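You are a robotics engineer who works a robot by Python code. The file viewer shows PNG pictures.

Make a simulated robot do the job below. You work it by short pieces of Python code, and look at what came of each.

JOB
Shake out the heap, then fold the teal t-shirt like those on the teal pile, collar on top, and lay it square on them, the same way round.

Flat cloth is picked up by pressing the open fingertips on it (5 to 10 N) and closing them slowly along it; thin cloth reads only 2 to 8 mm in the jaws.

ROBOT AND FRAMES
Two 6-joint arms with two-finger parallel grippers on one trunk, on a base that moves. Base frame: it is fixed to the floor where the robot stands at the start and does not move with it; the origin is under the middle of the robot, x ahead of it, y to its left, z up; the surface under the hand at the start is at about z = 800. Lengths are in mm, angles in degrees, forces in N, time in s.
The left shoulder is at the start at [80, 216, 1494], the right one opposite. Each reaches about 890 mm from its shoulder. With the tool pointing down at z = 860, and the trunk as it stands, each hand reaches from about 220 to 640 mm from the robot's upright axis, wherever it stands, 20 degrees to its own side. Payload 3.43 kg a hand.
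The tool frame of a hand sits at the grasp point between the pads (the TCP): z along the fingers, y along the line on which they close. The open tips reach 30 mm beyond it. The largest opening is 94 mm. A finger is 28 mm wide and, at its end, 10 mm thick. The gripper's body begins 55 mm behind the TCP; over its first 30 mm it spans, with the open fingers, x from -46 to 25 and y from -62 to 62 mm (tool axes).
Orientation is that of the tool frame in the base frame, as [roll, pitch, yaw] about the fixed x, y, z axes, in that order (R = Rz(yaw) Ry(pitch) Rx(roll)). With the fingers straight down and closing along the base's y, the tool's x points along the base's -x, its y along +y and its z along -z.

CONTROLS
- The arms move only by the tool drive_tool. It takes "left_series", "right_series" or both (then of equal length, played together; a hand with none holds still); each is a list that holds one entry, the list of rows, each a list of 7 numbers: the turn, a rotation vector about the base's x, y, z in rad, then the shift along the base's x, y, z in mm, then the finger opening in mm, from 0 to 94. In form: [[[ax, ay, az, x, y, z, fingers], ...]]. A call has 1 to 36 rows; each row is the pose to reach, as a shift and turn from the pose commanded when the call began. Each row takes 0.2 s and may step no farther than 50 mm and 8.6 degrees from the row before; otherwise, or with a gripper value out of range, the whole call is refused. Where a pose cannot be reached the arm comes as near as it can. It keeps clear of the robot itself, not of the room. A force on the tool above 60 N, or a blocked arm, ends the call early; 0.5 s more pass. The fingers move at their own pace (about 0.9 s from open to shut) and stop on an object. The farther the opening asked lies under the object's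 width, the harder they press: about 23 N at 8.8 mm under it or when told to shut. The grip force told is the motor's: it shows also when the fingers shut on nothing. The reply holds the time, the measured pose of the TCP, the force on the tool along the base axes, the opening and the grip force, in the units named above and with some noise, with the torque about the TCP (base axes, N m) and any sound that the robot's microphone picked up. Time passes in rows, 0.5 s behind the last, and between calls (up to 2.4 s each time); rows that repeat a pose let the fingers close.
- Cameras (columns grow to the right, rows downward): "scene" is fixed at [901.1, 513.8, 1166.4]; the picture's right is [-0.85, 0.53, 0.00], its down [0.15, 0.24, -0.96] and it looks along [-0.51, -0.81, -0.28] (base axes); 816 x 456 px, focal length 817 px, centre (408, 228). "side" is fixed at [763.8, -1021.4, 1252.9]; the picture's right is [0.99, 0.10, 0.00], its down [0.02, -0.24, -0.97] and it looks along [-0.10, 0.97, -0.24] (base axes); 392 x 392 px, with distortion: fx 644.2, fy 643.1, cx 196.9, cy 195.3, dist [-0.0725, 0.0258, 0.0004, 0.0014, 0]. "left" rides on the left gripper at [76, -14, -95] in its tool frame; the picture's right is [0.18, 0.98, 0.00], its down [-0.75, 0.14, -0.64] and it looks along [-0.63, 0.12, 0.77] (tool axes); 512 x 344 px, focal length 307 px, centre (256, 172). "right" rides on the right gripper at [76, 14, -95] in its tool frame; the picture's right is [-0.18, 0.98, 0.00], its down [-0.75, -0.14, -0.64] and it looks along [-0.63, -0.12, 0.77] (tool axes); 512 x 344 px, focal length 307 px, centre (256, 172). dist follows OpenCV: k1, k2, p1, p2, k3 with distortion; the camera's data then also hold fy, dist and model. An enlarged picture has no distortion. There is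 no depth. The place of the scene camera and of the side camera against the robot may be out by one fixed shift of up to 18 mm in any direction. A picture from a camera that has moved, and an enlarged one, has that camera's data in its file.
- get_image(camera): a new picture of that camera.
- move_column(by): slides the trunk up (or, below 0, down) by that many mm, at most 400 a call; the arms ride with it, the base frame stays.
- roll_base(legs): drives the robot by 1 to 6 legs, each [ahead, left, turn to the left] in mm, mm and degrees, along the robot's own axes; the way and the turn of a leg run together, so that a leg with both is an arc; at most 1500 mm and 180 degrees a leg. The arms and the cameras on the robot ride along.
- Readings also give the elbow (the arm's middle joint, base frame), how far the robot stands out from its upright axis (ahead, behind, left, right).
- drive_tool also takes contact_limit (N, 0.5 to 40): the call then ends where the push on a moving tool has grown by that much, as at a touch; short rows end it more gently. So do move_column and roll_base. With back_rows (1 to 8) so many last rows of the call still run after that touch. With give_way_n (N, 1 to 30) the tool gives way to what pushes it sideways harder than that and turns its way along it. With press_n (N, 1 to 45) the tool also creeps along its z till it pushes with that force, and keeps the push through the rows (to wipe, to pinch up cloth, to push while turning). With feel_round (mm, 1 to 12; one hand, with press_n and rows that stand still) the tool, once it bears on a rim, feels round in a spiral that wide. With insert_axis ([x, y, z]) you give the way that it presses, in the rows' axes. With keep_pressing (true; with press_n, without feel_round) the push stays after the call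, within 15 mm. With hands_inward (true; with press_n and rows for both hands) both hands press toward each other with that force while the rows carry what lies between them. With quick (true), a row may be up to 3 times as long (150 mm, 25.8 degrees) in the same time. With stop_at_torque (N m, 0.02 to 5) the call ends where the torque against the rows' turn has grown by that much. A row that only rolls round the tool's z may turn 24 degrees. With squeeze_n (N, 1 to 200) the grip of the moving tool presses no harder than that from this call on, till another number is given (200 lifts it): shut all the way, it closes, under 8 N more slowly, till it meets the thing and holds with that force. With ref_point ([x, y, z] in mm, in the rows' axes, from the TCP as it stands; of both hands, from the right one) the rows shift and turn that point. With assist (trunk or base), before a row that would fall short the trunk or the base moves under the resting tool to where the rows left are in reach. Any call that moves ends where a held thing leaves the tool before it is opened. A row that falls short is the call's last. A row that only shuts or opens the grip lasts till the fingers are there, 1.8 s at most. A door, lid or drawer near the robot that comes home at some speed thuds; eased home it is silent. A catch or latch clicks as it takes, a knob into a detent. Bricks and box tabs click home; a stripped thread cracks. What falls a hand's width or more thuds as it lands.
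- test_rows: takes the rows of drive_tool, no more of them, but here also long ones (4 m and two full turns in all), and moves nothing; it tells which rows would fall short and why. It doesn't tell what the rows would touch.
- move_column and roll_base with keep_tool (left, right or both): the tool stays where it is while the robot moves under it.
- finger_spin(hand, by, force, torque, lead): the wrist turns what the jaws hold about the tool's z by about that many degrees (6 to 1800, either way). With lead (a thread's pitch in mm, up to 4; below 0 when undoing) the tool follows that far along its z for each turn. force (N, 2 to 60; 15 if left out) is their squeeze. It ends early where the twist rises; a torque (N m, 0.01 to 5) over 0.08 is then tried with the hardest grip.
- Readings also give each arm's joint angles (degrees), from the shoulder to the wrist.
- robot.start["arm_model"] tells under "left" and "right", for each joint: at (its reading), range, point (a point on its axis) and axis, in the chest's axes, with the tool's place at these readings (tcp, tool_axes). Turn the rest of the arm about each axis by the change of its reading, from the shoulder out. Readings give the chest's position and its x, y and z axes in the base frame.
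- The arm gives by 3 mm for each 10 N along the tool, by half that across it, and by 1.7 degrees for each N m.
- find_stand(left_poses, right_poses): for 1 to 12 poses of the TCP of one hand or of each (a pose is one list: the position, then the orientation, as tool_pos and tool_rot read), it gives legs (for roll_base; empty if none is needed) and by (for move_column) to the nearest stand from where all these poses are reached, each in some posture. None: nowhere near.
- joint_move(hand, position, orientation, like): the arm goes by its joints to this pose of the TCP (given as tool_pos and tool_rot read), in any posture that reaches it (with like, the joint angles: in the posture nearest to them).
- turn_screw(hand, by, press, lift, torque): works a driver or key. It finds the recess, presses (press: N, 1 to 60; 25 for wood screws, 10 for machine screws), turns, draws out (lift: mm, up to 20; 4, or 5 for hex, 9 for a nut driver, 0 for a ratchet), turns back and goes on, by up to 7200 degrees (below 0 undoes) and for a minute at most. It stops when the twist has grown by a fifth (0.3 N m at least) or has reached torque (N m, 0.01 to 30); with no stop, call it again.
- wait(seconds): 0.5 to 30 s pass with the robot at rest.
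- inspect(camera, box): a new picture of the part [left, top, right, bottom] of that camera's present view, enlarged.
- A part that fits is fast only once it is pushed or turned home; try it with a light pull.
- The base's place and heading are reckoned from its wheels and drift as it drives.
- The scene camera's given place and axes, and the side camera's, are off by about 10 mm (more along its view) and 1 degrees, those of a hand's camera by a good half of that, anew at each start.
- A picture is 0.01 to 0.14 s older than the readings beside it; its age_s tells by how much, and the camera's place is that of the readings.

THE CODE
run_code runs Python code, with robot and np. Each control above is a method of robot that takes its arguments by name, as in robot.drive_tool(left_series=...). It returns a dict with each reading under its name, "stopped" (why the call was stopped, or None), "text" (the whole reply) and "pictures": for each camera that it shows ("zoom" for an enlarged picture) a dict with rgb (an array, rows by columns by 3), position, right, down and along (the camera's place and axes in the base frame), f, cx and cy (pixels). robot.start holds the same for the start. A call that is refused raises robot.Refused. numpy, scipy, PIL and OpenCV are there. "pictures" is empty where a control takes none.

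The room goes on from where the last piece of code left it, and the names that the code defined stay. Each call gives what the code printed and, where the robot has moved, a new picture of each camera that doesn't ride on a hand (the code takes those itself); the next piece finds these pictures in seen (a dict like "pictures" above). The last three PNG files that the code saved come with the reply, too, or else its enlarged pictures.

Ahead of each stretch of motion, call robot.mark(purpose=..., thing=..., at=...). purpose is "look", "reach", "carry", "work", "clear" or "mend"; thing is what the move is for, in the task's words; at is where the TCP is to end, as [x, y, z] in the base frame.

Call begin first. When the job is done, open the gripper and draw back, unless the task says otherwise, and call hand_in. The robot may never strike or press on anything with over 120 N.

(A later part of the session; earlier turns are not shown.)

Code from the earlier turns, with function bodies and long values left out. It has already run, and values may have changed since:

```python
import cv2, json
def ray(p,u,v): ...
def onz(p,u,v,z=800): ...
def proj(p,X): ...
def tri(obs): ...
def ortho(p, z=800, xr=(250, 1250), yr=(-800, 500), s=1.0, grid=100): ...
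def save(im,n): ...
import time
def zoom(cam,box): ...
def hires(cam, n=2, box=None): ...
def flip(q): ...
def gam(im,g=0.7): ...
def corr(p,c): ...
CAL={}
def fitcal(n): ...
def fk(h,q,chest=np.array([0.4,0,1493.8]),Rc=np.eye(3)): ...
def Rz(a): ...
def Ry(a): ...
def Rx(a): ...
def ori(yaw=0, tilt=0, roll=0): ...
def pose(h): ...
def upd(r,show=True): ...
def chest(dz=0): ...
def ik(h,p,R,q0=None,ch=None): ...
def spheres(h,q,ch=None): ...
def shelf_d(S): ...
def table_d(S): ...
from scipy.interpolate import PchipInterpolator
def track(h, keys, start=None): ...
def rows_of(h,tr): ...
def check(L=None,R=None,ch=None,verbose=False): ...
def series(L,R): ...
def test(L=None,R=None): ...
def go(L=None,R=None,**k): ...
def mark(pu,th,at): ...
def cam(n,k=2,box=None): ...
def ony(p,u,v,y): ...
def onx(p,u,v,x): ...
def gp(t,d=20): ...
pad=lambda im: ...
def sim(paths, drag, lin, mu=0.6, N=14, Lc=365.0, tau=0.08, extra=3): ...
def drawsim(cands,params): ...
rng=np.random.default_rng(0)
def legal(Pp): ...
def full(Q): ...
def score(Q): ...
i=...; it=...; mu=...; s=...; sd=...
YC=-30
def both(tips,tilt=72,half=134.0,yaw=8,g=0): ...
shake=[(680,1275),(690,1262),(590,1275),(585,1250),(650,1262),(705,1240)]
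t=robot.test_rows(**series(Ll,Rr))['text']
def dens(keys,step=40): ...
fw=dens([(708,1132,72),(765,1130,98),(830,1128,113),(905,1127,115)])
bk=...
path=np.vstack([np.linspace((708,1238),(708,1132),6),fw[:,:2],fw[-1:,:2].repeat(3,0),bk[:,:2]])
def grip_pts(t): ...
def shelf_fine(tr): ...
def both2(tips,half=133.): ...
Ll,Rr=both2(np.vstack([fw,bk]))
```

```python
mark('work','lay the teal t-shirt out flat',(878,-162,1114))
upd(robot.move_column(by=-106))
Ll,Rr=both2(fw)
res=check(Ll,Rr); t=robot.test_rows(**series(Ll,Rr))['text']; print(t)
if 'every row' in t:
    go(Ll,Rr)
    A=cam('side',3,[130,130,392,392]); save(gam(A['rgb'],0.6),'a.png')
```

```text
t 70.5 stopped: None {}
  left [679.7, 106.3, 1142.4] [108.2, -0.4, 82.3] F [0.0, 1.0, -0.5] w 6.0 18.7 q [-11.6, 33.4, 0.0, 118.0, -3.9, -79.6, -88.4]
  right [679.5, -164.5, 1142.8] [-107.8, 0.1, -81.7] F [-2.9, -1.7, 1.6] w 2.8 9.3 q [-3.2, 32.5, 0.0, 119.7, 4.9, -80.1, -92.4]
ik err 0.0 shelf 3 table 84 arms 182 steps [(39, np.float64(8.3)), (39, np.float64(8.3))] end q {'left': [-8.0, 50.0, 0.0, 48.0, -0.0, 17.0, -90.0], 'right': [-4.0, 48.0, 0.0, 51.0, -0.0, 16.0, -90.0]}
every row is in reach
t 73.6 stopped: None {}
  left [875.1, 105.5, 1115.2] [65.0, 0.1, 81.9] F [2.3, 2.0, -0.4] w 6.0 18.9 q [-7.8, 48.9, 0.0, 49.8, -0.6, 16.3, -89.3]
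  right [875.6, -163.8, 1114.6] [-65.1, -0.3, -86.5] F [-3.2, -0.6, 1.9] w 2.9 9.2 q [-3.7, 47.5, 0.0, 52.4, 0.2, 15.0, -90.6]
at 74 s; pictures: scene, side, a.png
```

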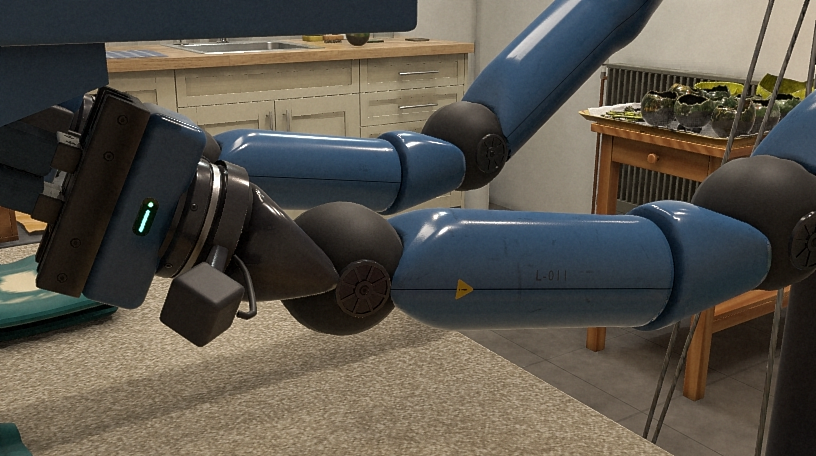

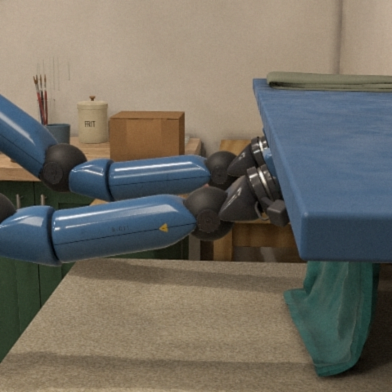

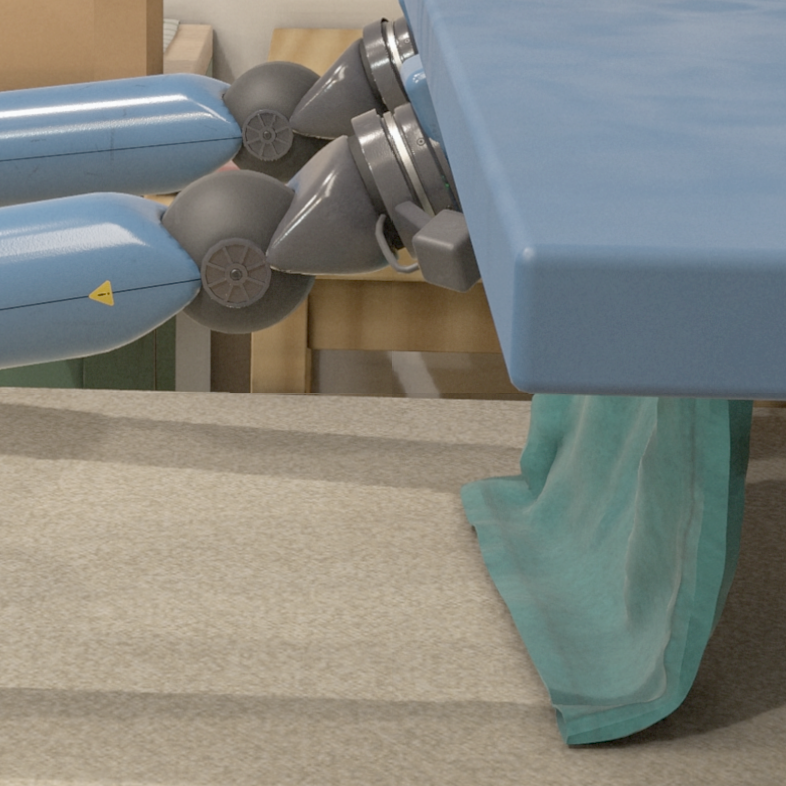

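```python
print(onz(A,568,742),onz(A,465,500,805),onz(A,520,630))
bk1=dens([(905,1127,115),(830,1128,113),(765,1128,98),(690,1120,80),(610,1075,66),(565,1030,60)])
Ll,Rr=both2(bk1); print('shelf',shelf_fine(Ll),shelf_fine(Rr))
res=check(Ll,Rr); t=robot.test_rows(**series(Ll,Rr))['text']; print(t)
if 'every row' in t:
    mark('work','lay the teal t-shirt out flat',Rr[-1][0])
    go(Ll,Rr)
    A=cam('side',3); save(gam(A['rgb'],0.6),'a.png')
    B=cam('scene',2); save(gam(B['rgb'],0.6),'b.png')
```

```text
[ 845.48409406 -197.78524624  800.        ] [806.95890502  82.06595724 805.        ] [830.30966415 -82.33537002 800.        ]
shelf 11.064154487104133 11.064154487104133
ik err 0.0 shelf 3 table 84 arms 183 steps [(37, np.float64(8.4)), (37, np.float64(8.4))] end q {'left': [-17.0, 13.0, 0.0, 140.0, -8.0, -93.0, -86.0], 'right': [-5.0, 12.0, 0.0, 142.0, 2.0, -93.0, -91.0]}
every row is in reach
t 79.6 stopped: None {}
  left [539.1, 105.2, 1045.1] [119.8, -0.1, 81.8] F [0.1, 1.0, -0.9] w 5.9 18.7 q [-16.8, 12.7, 0.0, 139.8, -7.6, -92.5, -86.1]
  right [538.6, -165.4, 1045.5] [-119.8, 0.3, -82.1] F [-1.8, -0.6, 1.8] w 2.8 9.2 q [-5.2, 11.4, 0.0, 142.0, 2.5, -93.3, -91.0]
at 82 s; pictures: scene, side, a.png, b.png
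```

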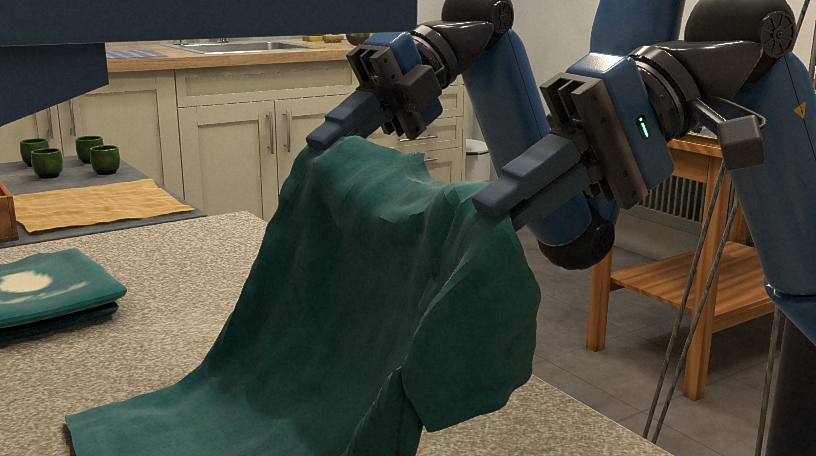

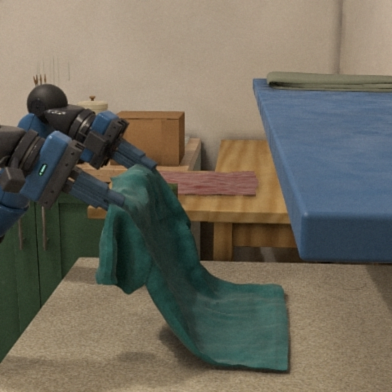

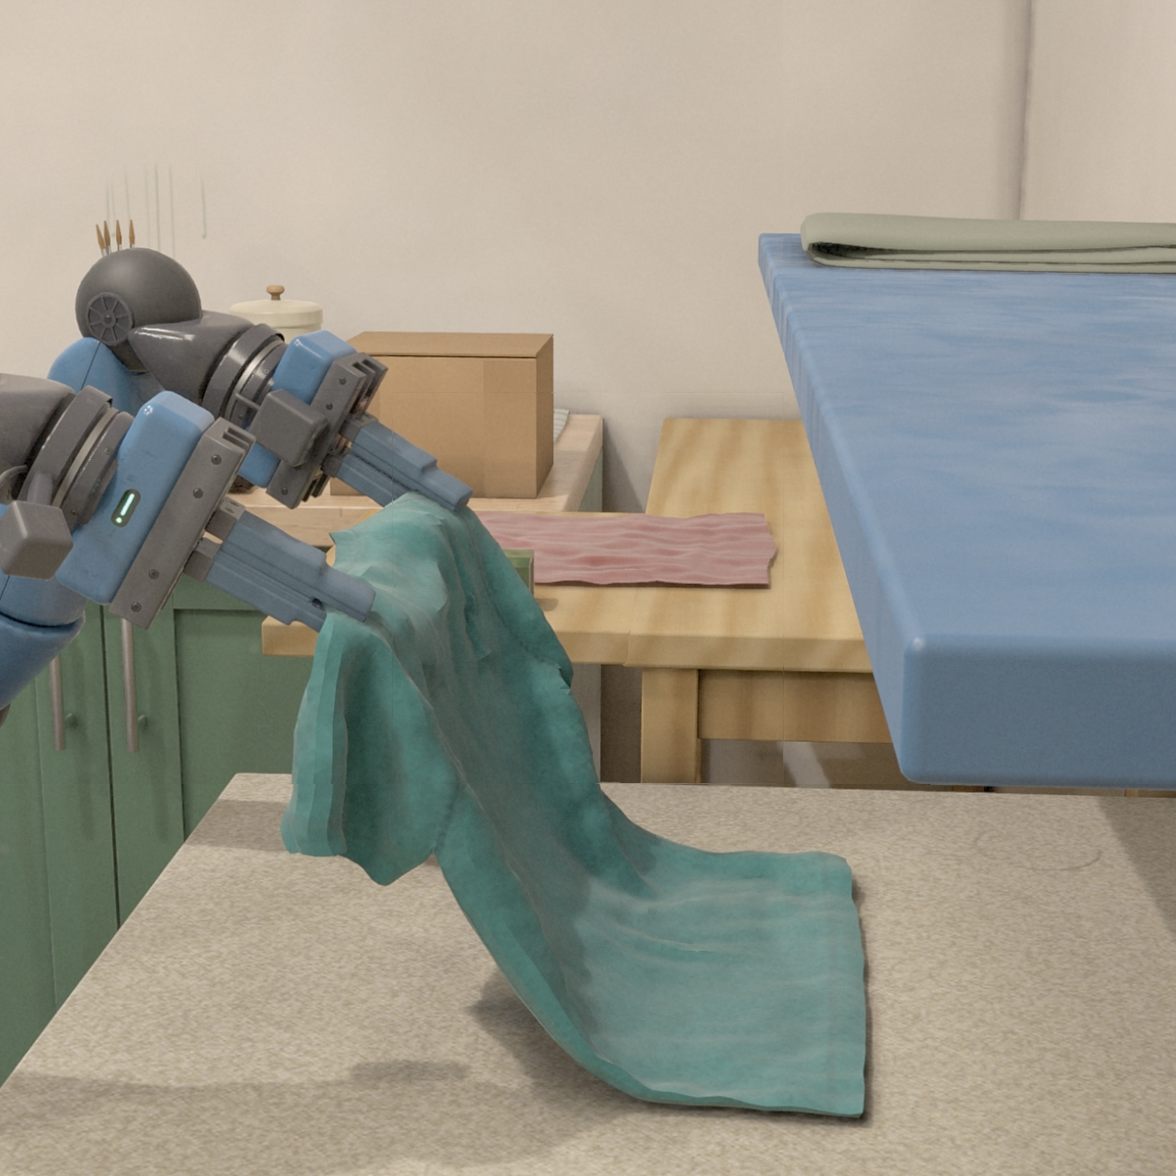

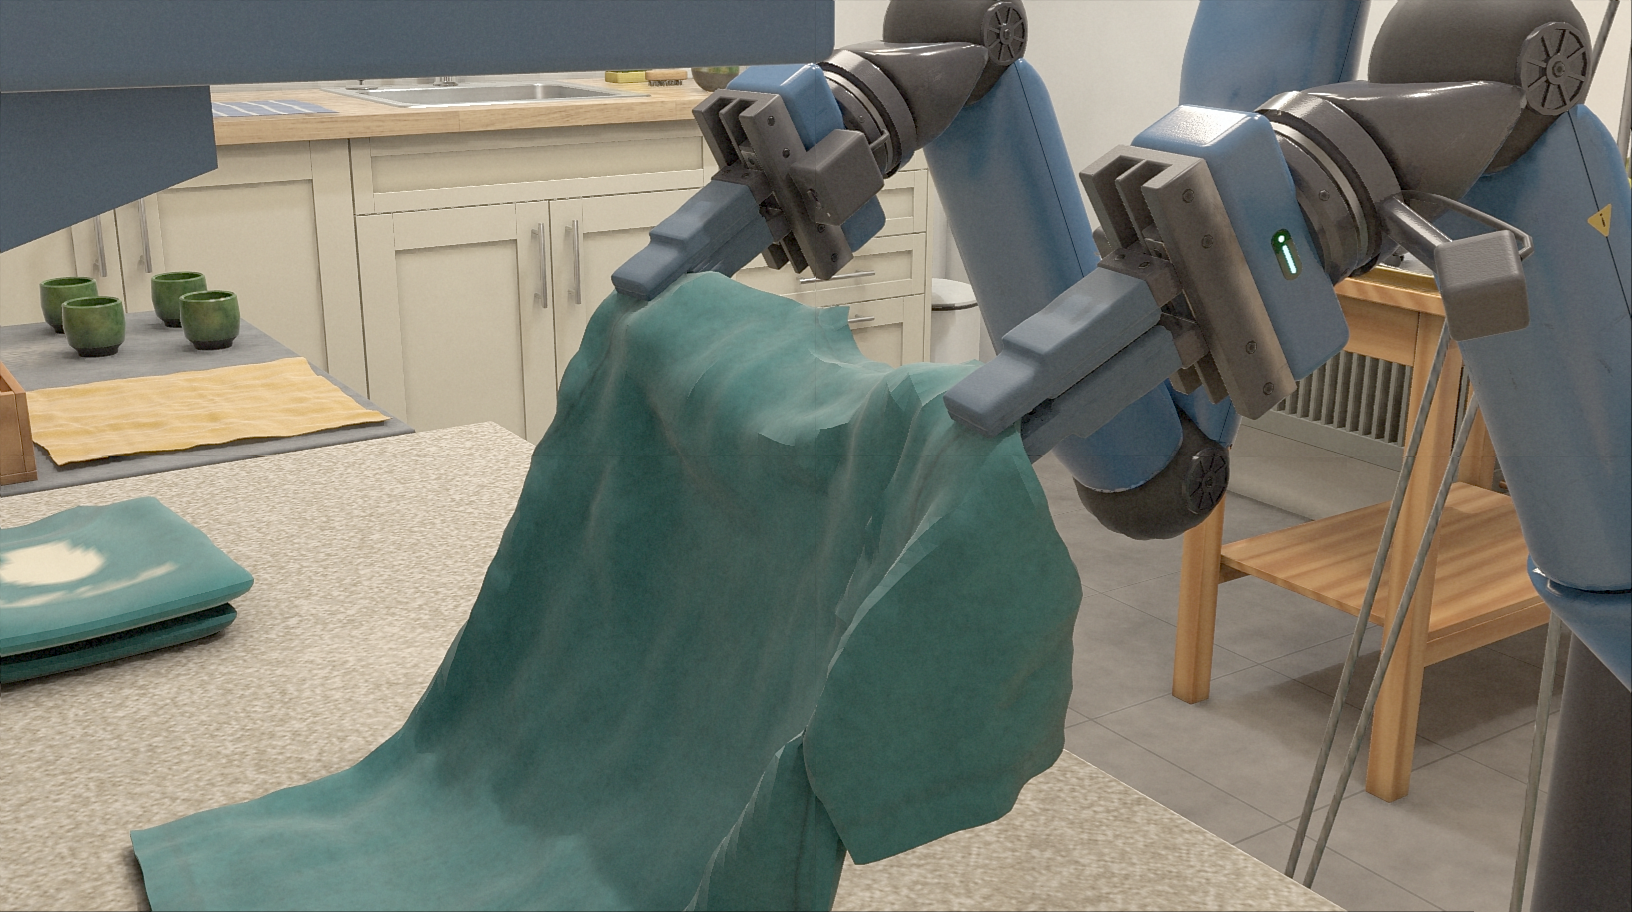

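```python
print(onz(A,860,1113,802),onz(A,848,860,808),onz(B,133,833,806))
print('sleeve L',tri([(B,855,862),(A,570,685)]), onx(B,1062,755,545))
print('neck',tri([(B,848,308),(A,332,535)]))
print(robot.get_image(camera='side')['text'], pose('left'),pose('right'))
```

```text
[ 800.55935299 -187.97123765  802.        ] [803.87749834 123.86237893 808.        ] [ 802.44923619 -194.12410588  806.        ]
sleeve L (array([629.99522086, 137.75156392, 910.87864384]), [3.7, 3.7]) [545.         132.97105332 921.14341292]
neck (array([ 520.95813781,  -43.36182648, 1044.56505747]), [0.6, 0.6])
taken (array([ 539.1,  105.2, 1045.1]), array([[ 0.14262872,  0.491677  ,  0.85901733],
       [ 0.98977472, -0.07238192, -0.12290995],
       [ 0.00174533,  0.86776413, -0.4969732 ]])) (array([ 538.6, -165.4, 1045.5]), array([[ 0.13744266, -0.4928819 ,  0.85917224],
       [-0.99049589, -0.06380589,  0.12184707],
       [-0.00523596, -0.86775356, -0.49696715]]))
at 85 s; pictures: none, as the robot has not moved
```

```python
keys=np.array([(0,565,1030,60,133),(3,505,955,58,133),(6,470,903,56,133),(9,452,860,55,114),(12,443,830,55,102),(14,440,819,55,112),(17,438,816,55,132),(18,438,816,55,132)],float)
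K=PchipInterpolator(keys[:,0],keys[:,1:])(np.arange(1,19))
Ll=[];Rr=[]
for k in K:
    a,b=both2([k[:3]],half=k[3]); Ll+=a; Rr+=b
res=check(Ll,Rr); t=robot.test_rows(**series(Ll,Rr))['text']; print(t)
if 'every row' in t:
    mark('work','lay the teal t-shirt out flat',Rr[-1][0])
    go(Ll,Rr)
    A=cam('side',4,[0,220,330,392]); save(gam(A['rgb'],0.6),'a.png')
    B=cam('scene',2); save(gam(B['rgb'],0.6),'b.png')
    L2=cam('left',2); C2=cam('right',2); save(gam(np.vstack([L2['rgb'],C2['rgb']]),0.6),'l.png')
```

```text
ik err 0.0 shelf 242 table 18 arms 123 steps [(36, np.float64(0.9)), (36, np.float64(0.9))] end q {'left': [-28.0, -26.0, 0.0, 134.0, -19.0, -57.0, -67.0], 'right': [-10.0, -29.0, 0.0, 136.0, -2.0, -52.0, -88.0]}
every row is in reach
t 91.1 stopped: None {}
  left [413.2, 104.3, 833.6] [125.0, 0.1, 82.0] F [-0.3, 1.0, -1.4] w 6.0 18.4 q [-27.7, -25.8, 0.0, 134.3, -19.2, -56.7, -67.5]
  right [413.6, -164.3, 834.2] [-124.9, 0.1, -81.7] F [-2.3, -0.2, 1.5] w 2.8 9.4 q [-9.1, -29.3, 0.0, 136.4, -0.8, -52.0, -88.9]
at 93 s; pictures: scene, side, a.png, b.png, l.png
```

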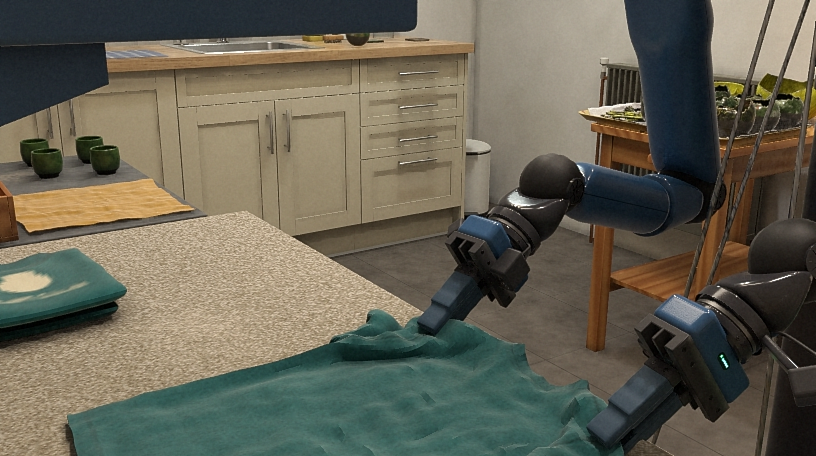

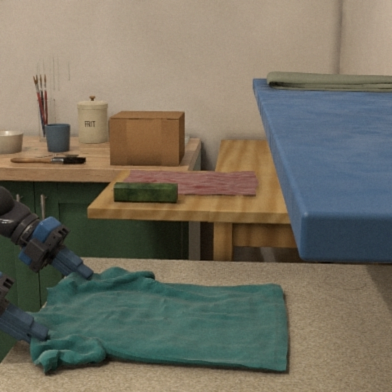

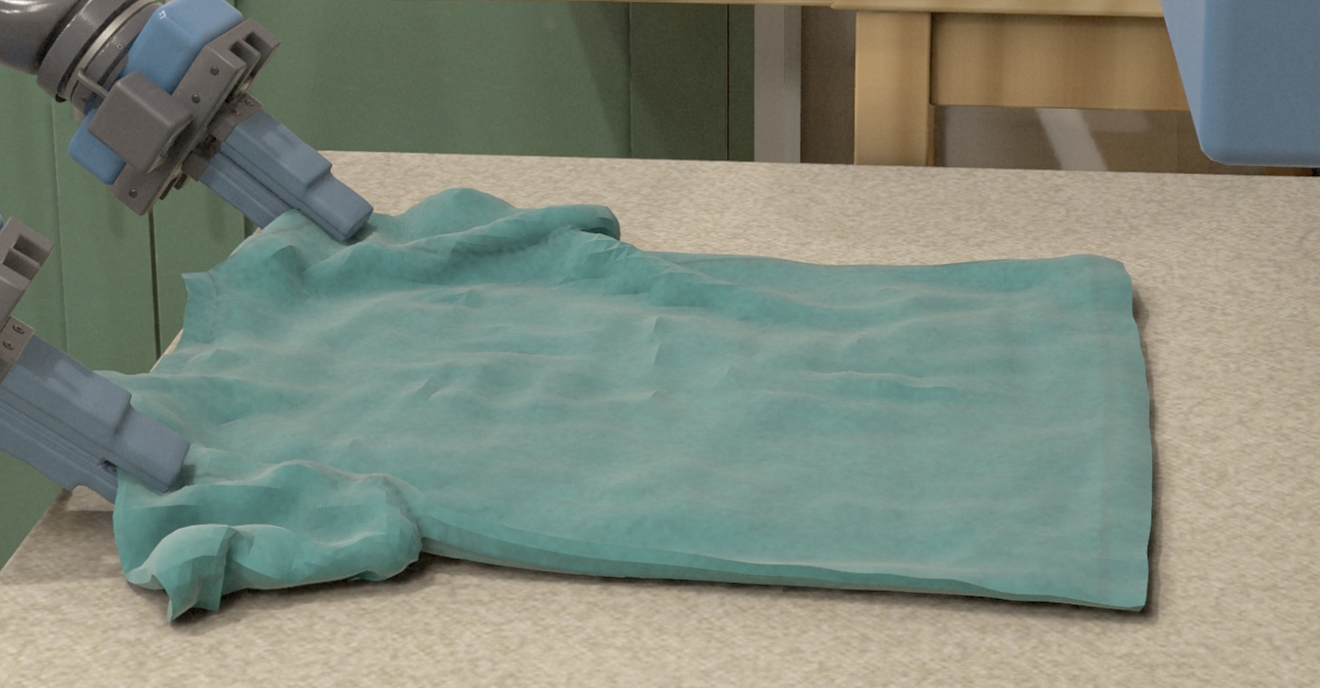

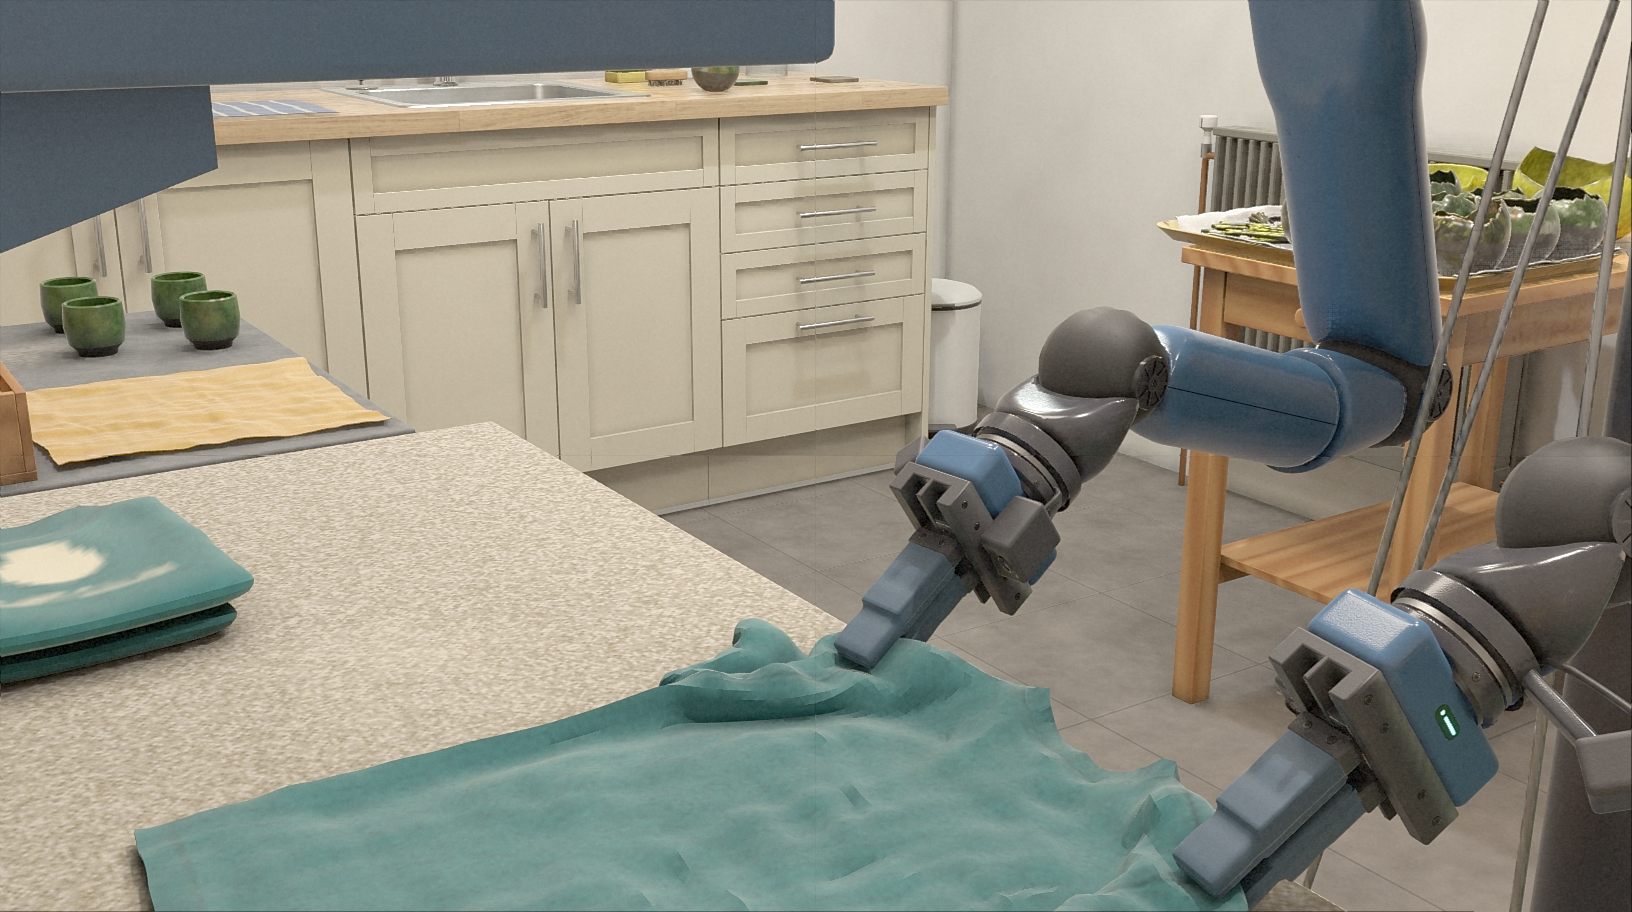

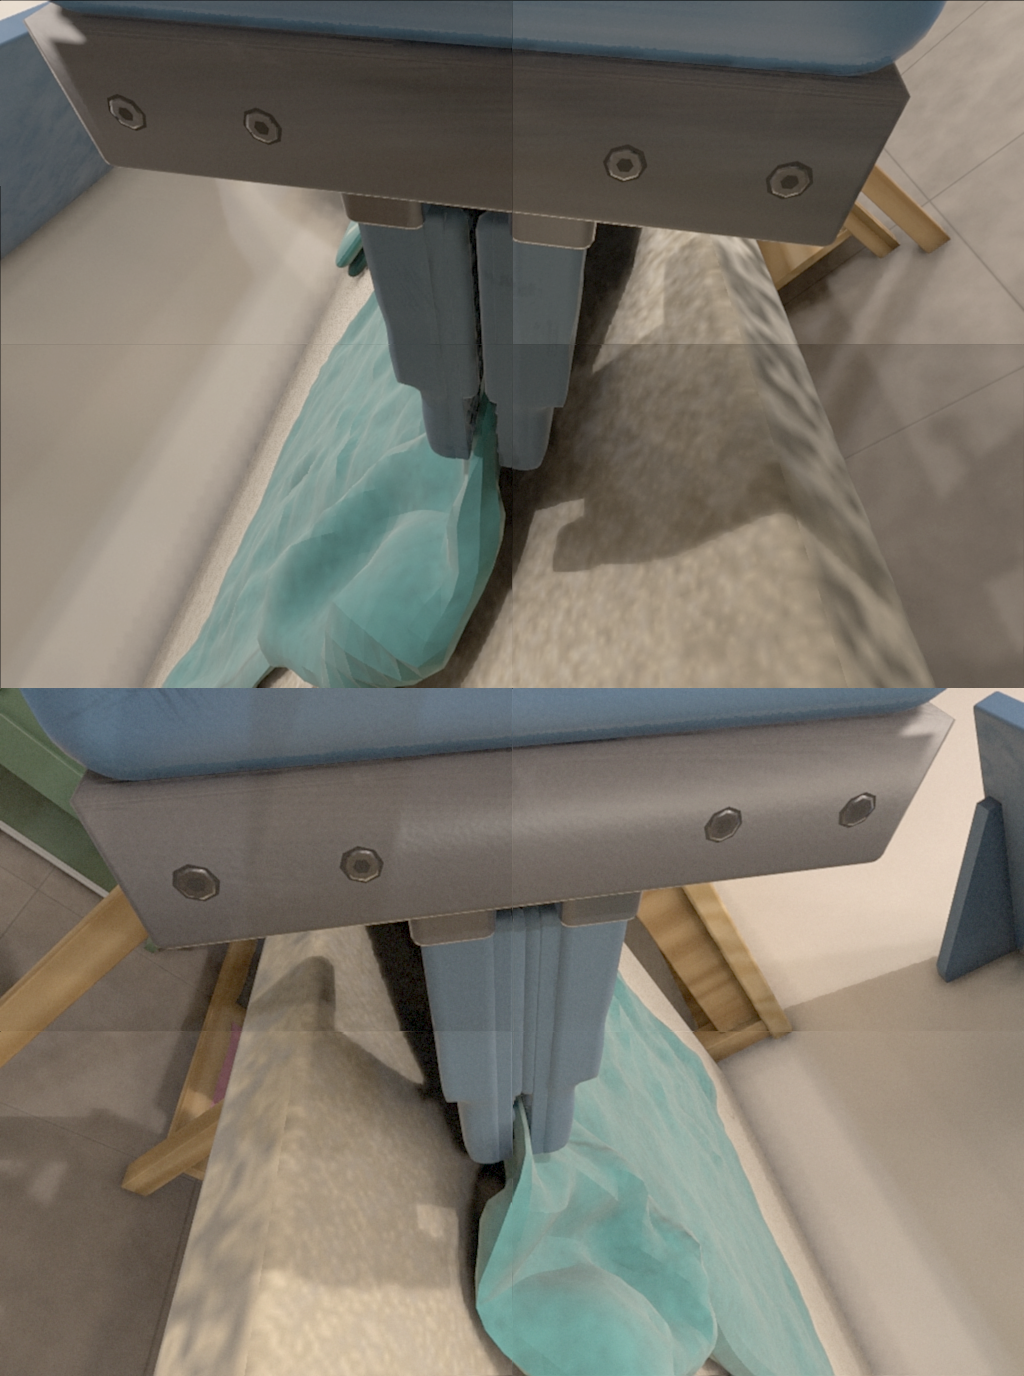

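```python
UL,UR=L2,C2
print('floor points',onz(C2,130,497,0).round(),onz(C2,157,260,0).round(),onz(C2,170,600,0).round(),onz(L2,945,245,0).round(),onz(L2,895,250,0).round(),onz(L2,790,310,0).round(),onz(L2,920,660,0).round())
pl,Rl=pose('left'); pr,Rr0=pose('right')
Ll=track('left',[(3,pl+[-3,0,6],None,22),(4,None,None,22),(7,pl+[-36,0,14],None,24),(11,(385,125,900),ori(-6,48,-62),40),(19,(440,165,935),ori(-5,30,0),60)])
Rr=track('right',[(3,pr+[-3,0,6],None,22),(4,None,None,22),(7,pr+[-36,0,14],None,24),(11,(385,-190,900),ori(4,48,62),40),(19,(440,-235,935),ori(-5,32,0),60)])
res=check(Ll,Rr); t=robot.test_rows(**series(Ll,Rr))['text']; print(t)
```

```text
floor points [679. 309.   0.] [562. 784.   0.] [784. 185.   0.] [ 442. -760.    0.] [ 510. -820.    0.] [ 729. -844.   -0.] [ 719. -149.    0.]
ik err 28.0 shelf 326 table 68 arms 184 steps [(18, np.float64(8.1)), (18, np.float64(8.8))] end q {'left': [-9.0, 2.0, 0.0, 144.0, -2.0, -115.0, 3.0], 'right': [2.0, 1.0, 0.0, 145.0, -2.0, -114.0, 2.0]}
left hand would fall short: row 10, 11, 12, 13, 14, 15, 16, 17, 19 (row 10: joint 3 at its end (1 is at the shoulder); short by 3.0 mm and 1.0 degrees; the last pose is in reach with the trunk moved by 50.0 mm; with assist the robot looks for a place from which the rows are in reach)
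right hand would fall short: row 10, 11, 12, 13, 14, 15, 16, 17, 18, 19 (row 10: joint 3 at its end (1 is at the shoulder); short by 18.0 mm and 7.0 degrees; another posture of the arm reaches the last pose; with assist the robot looks for a place from which the rows are in reach)
at 93 s; pictures: scene, side
```

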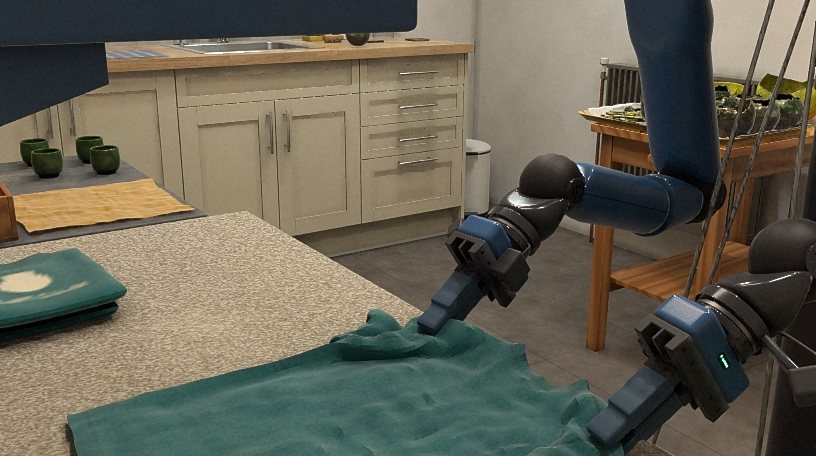

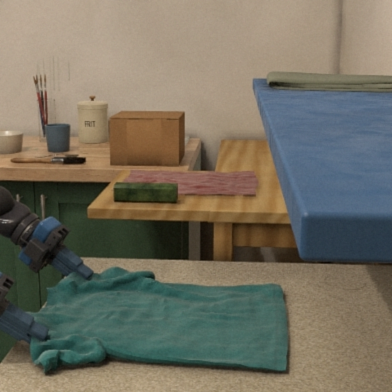

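```python
Ll=track('left',[(3,pl+[-3,0,6],None,22),(4,None,None,22),(7,pl+[-34,0,12],None,26)])
Rr=track('right',[(3,pr+[-3,0,6],None,22),(4,None,None,22),(7,pr+[-34,0,12],None,26)])
t=robot.test_rows(**series(Ll,Rr))['text']; print(t)
if 'every row' in t:
    mark('clear','teal t-shirt',Rr[-1][0])
    go(Ll,Rr)
    mark('reach','sleeves of the teal t-shirt',(420,-225,960))
    upd(robot.move_column(by=170))
    Ll=track('left',[(13,(420,150,985),ori(-22,12,0),70)])
    Rr=track('right',[(13,(430,-235,975),ori(-8,14,0),70)])
    res=check(Ll,Rr); t=robot.test_rows(**series(Ll,Rr))['text']; print(t)
```

```text
every row is in reach
t 94.9 stopped: None {}
  left [380.0, 104.1, 845.5] [125.1, 0.1, 82.0] F [-0.3, 1.8, -0.5] w 26.0 0.1 q [-33.4, -30.7, 0.0, 139.2, -24.2, -58.8, -61.6]
  right [379.7, -164.0, 845.7] [-125.0, 0.1, -82.3] F [-1.7, -0.4, 1.8] w 25.9 0.0 q [-12.3, -35.4, 0.0, 141.4, -4.7, -51.2, -84.4]
t 97.5 stopped: None {}
  left [379.8, 104.0, 1014.5] [125.1, 0.0, 82.0] F [0.2, 1.2, -0.5] w 26.0 0.0 q [-33.4, -30.6, 0.0, 139.1, -24.2, -58.7, -61.5]
  right [379.8, -164.2, 1015.7] [-125.0, 0.1, -82.2] F [-2.1, -0.5, 1.0] w 25.9 0.1 q [-12.0, -35.2, 0.0, 141.4, -4.4, -51.3, -84.7]
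ik err 0.0 shelf 291 table 196 arms 164 steps [(5, np.float64(6.7)), (7, np.float64(8.4))] end q {'left': [-9.0, -2.0, 0.0, 127.0, 3.0, -113.0, -11.0], 'right': [2.0, -4.0, 0.0, 126.0, -1.0, -109.0, 5.0]}
every row is in reach
at 97 s; pictures: scene, side
```

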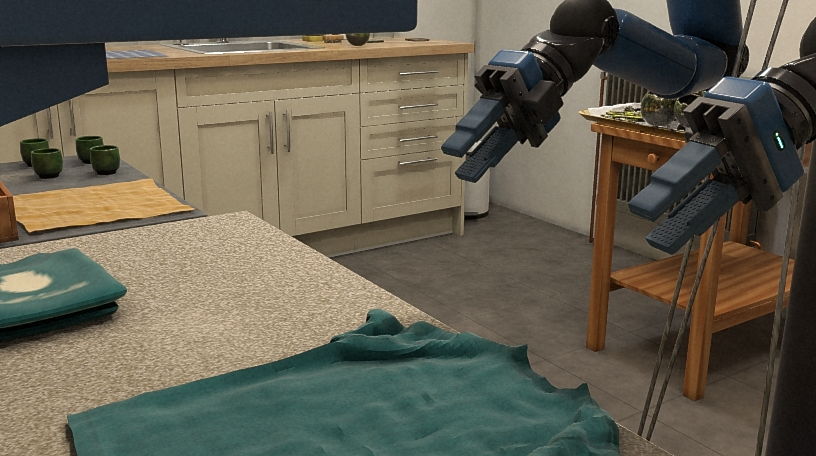

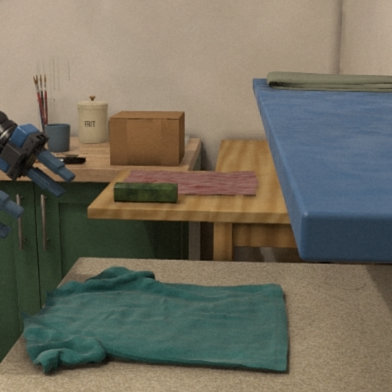

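```python
L4=cam('left',3); C4=cam('right',3); save(gam(np.rot90(L4['rgb'],-1).copy(),0.7),'l.png'); save(gam(np.rot90(C4['rgb'],1).copy(),0.7),'c.png')
A4=cam('side',5,[0,240,310,392]); save(gam(A4['rgb'],0.6),'a.png')
```

```text
at 97 s; pictures: l.png, c.png, a.png
```

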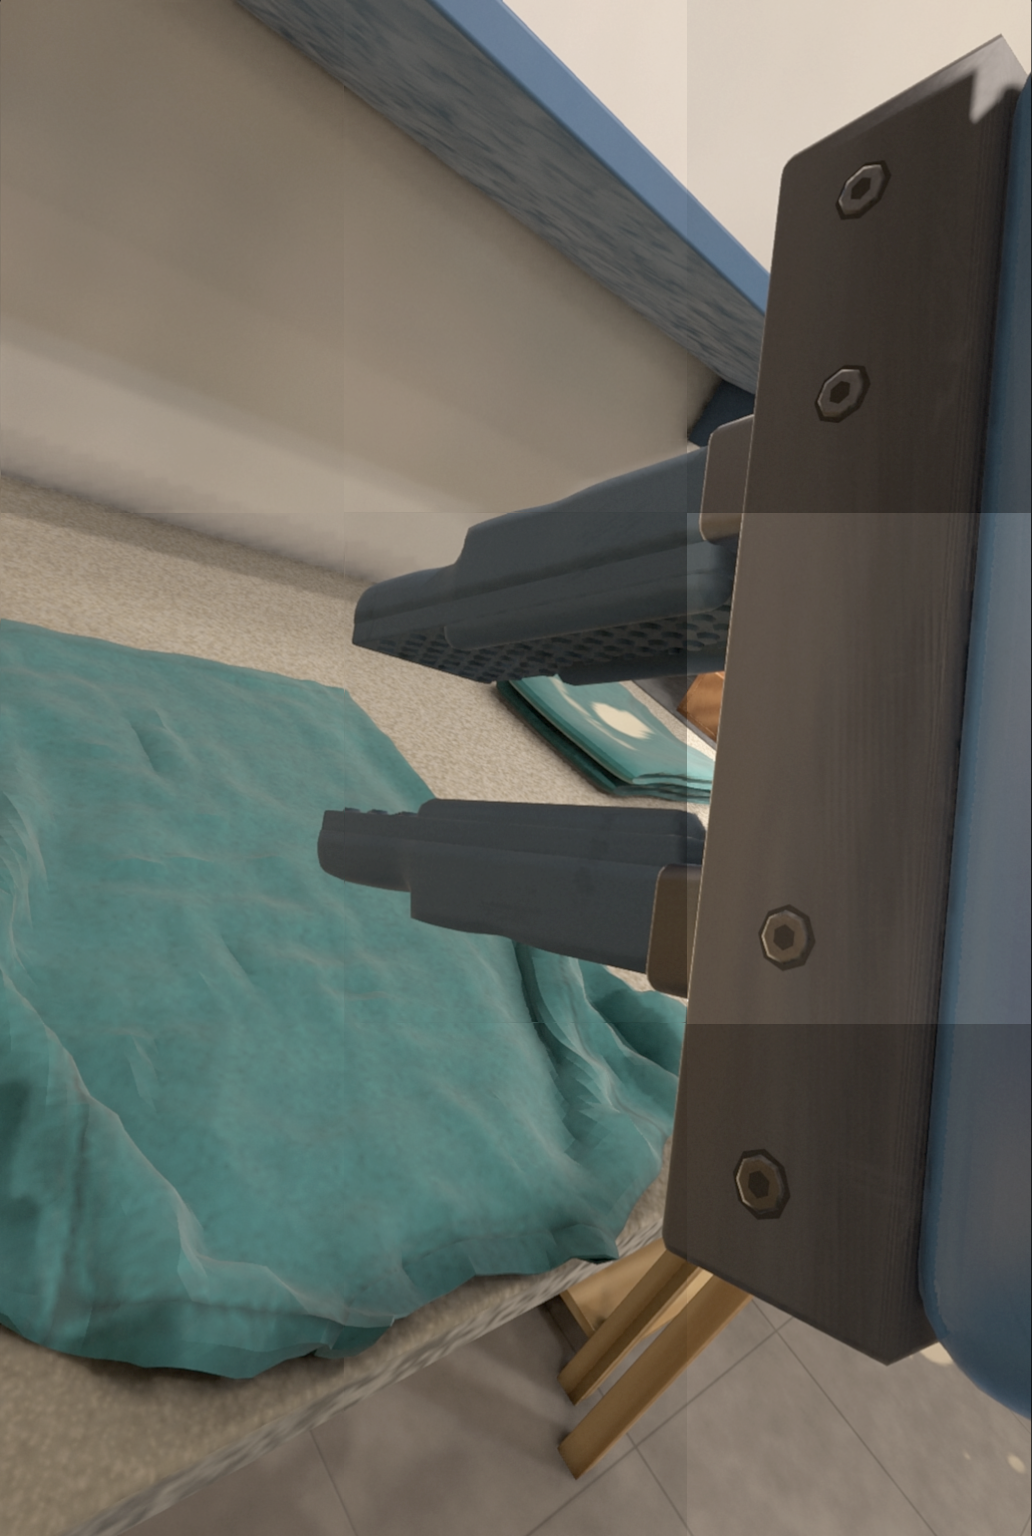

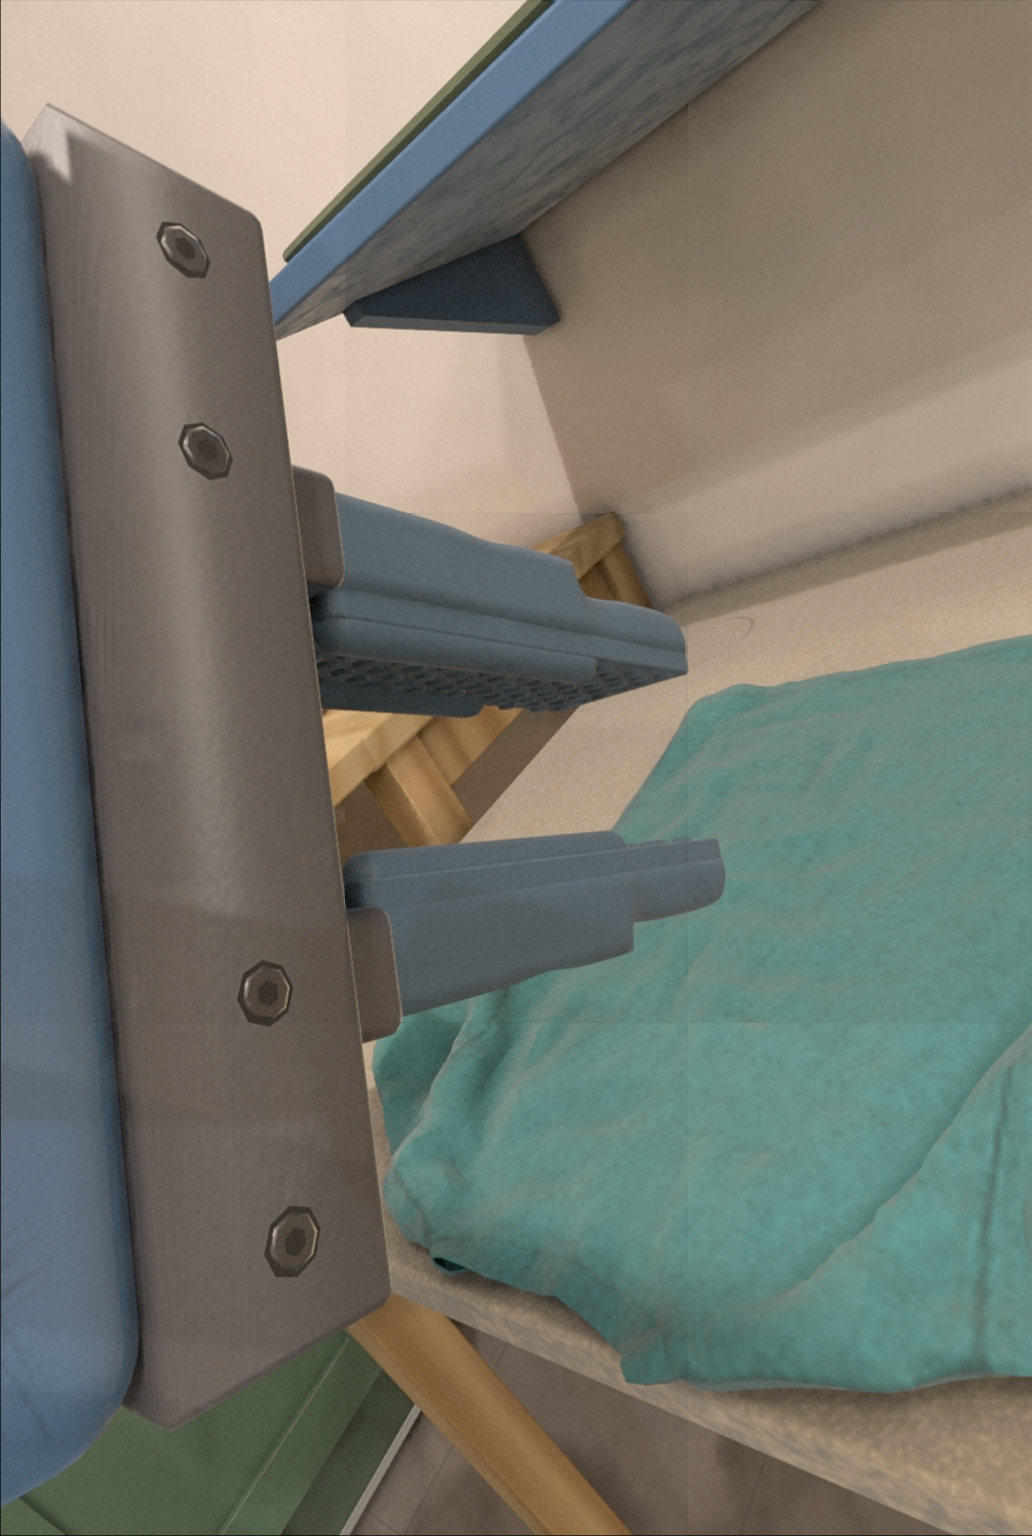

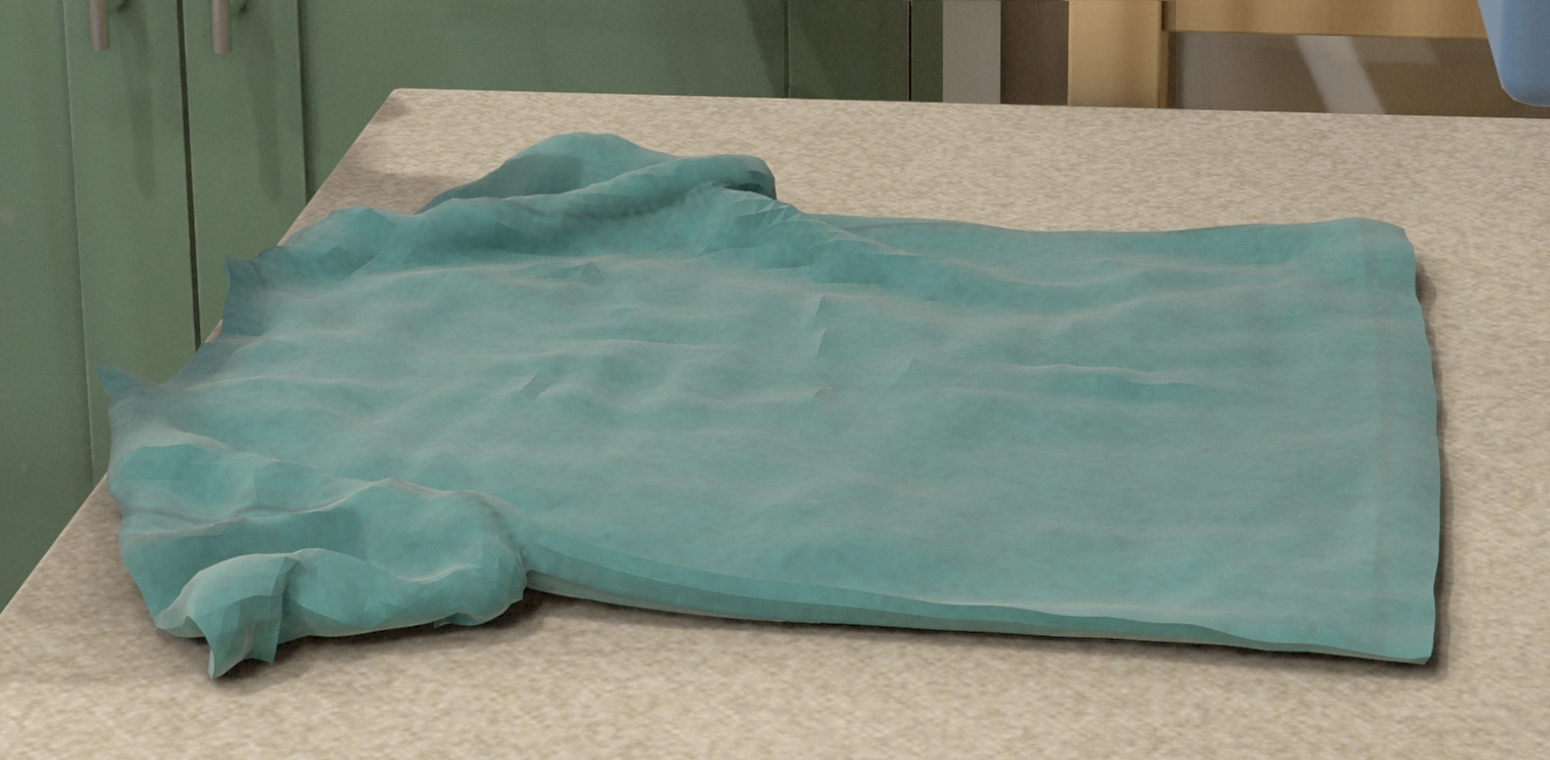

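```python
Ll=track('left',[(10,(395,125,1010),ori(-28,28,0),94)])
Rr=track('right',[(10,(400,-205,1010),ori(-16,29,8),94)])
res=check(Ll,Rr); t=robot.test_rows(**series(Ll,Rr))['text']; print(t)
if 'every row' in t:
    go(Ll,Rr)
    C5=cam('right',6,[170,90,340,230]); save(gam(C5['rgb'],0.7),'c.png')
    L5=cam('left',3); save(gam(L5['rgb'],0.7),'l.png')
```

```text
ik err 0.0 shelf 328 table 216 arms 164 steps [(3, np.float64(7.9)), (5, np.float64(10.3))] end q {'left': [-11.0, -13.0, 0.0, 138.0, 8.0, -98.0, -14.0], 'right': [-10.0, -14.0, 0.0, 139.0, -12.0, -98.0, 13.0]}
every row is in reach
Traceback (most recent call last):
  File "code47", line 6, in <module>
    go(Ll,Rr)
    ~~^^^^^^^
  File "code6", line 89, in go
    r=robot.drive_tool(**series(L,R),**k)
Refused: row 1 steps farther than a row can; nothing moved
at 97 s; pictures: scene, side
```

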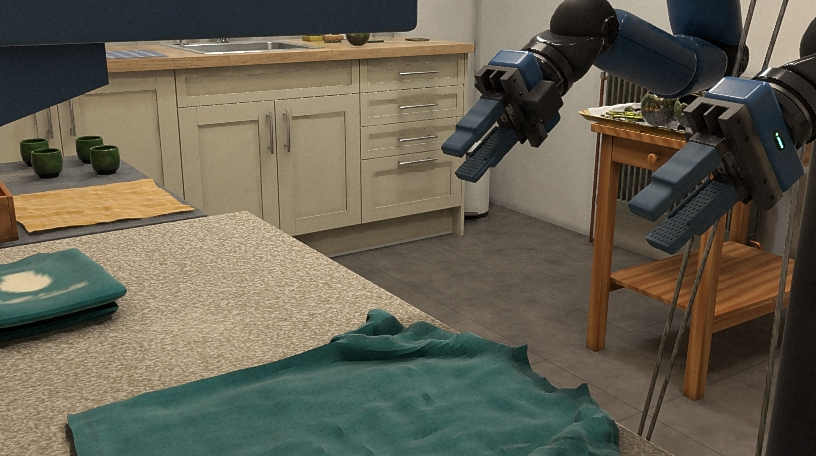

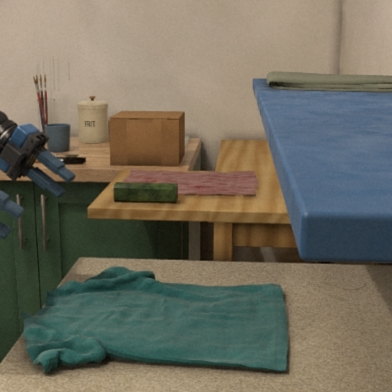

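```python
Ll=track('left',[(13,(395,125,1010),ori(-28,28,0),94)])
Rr=track('right',[(13,(400,-205,1010),ori(-16,29,8),94)])
go(Ll,Rr)
C5=cam('right',6,[170,90,340,230]); save(gam(C5['rgb'],0.7),'c.png')
L5=cam('left',3); save(gam(L5['rgb'],0.7),'l.png')
```

```text
t 100.4 stopped: None {}
  left [395.8, 125.3, 1011.3] [-179.8, 27.7, 152.1] F [-2.3, -0.3, -0.2] w 94.0 0.0 q [-11.1, -12.6, 0.0, 138.7, 8.0, -99.3, -13.7]
  right [400.2, -205.0, 1010.6] [-175.7, 28.7, 173.4] F [-1.9, -0.5, 0.7] w 93.6 0.0 q [-9.4, -14.4, 0.0, 139.5, -11.9, -98.2, 12.6]
at 100 s; pictures: scene, side, c.png, l.png
```

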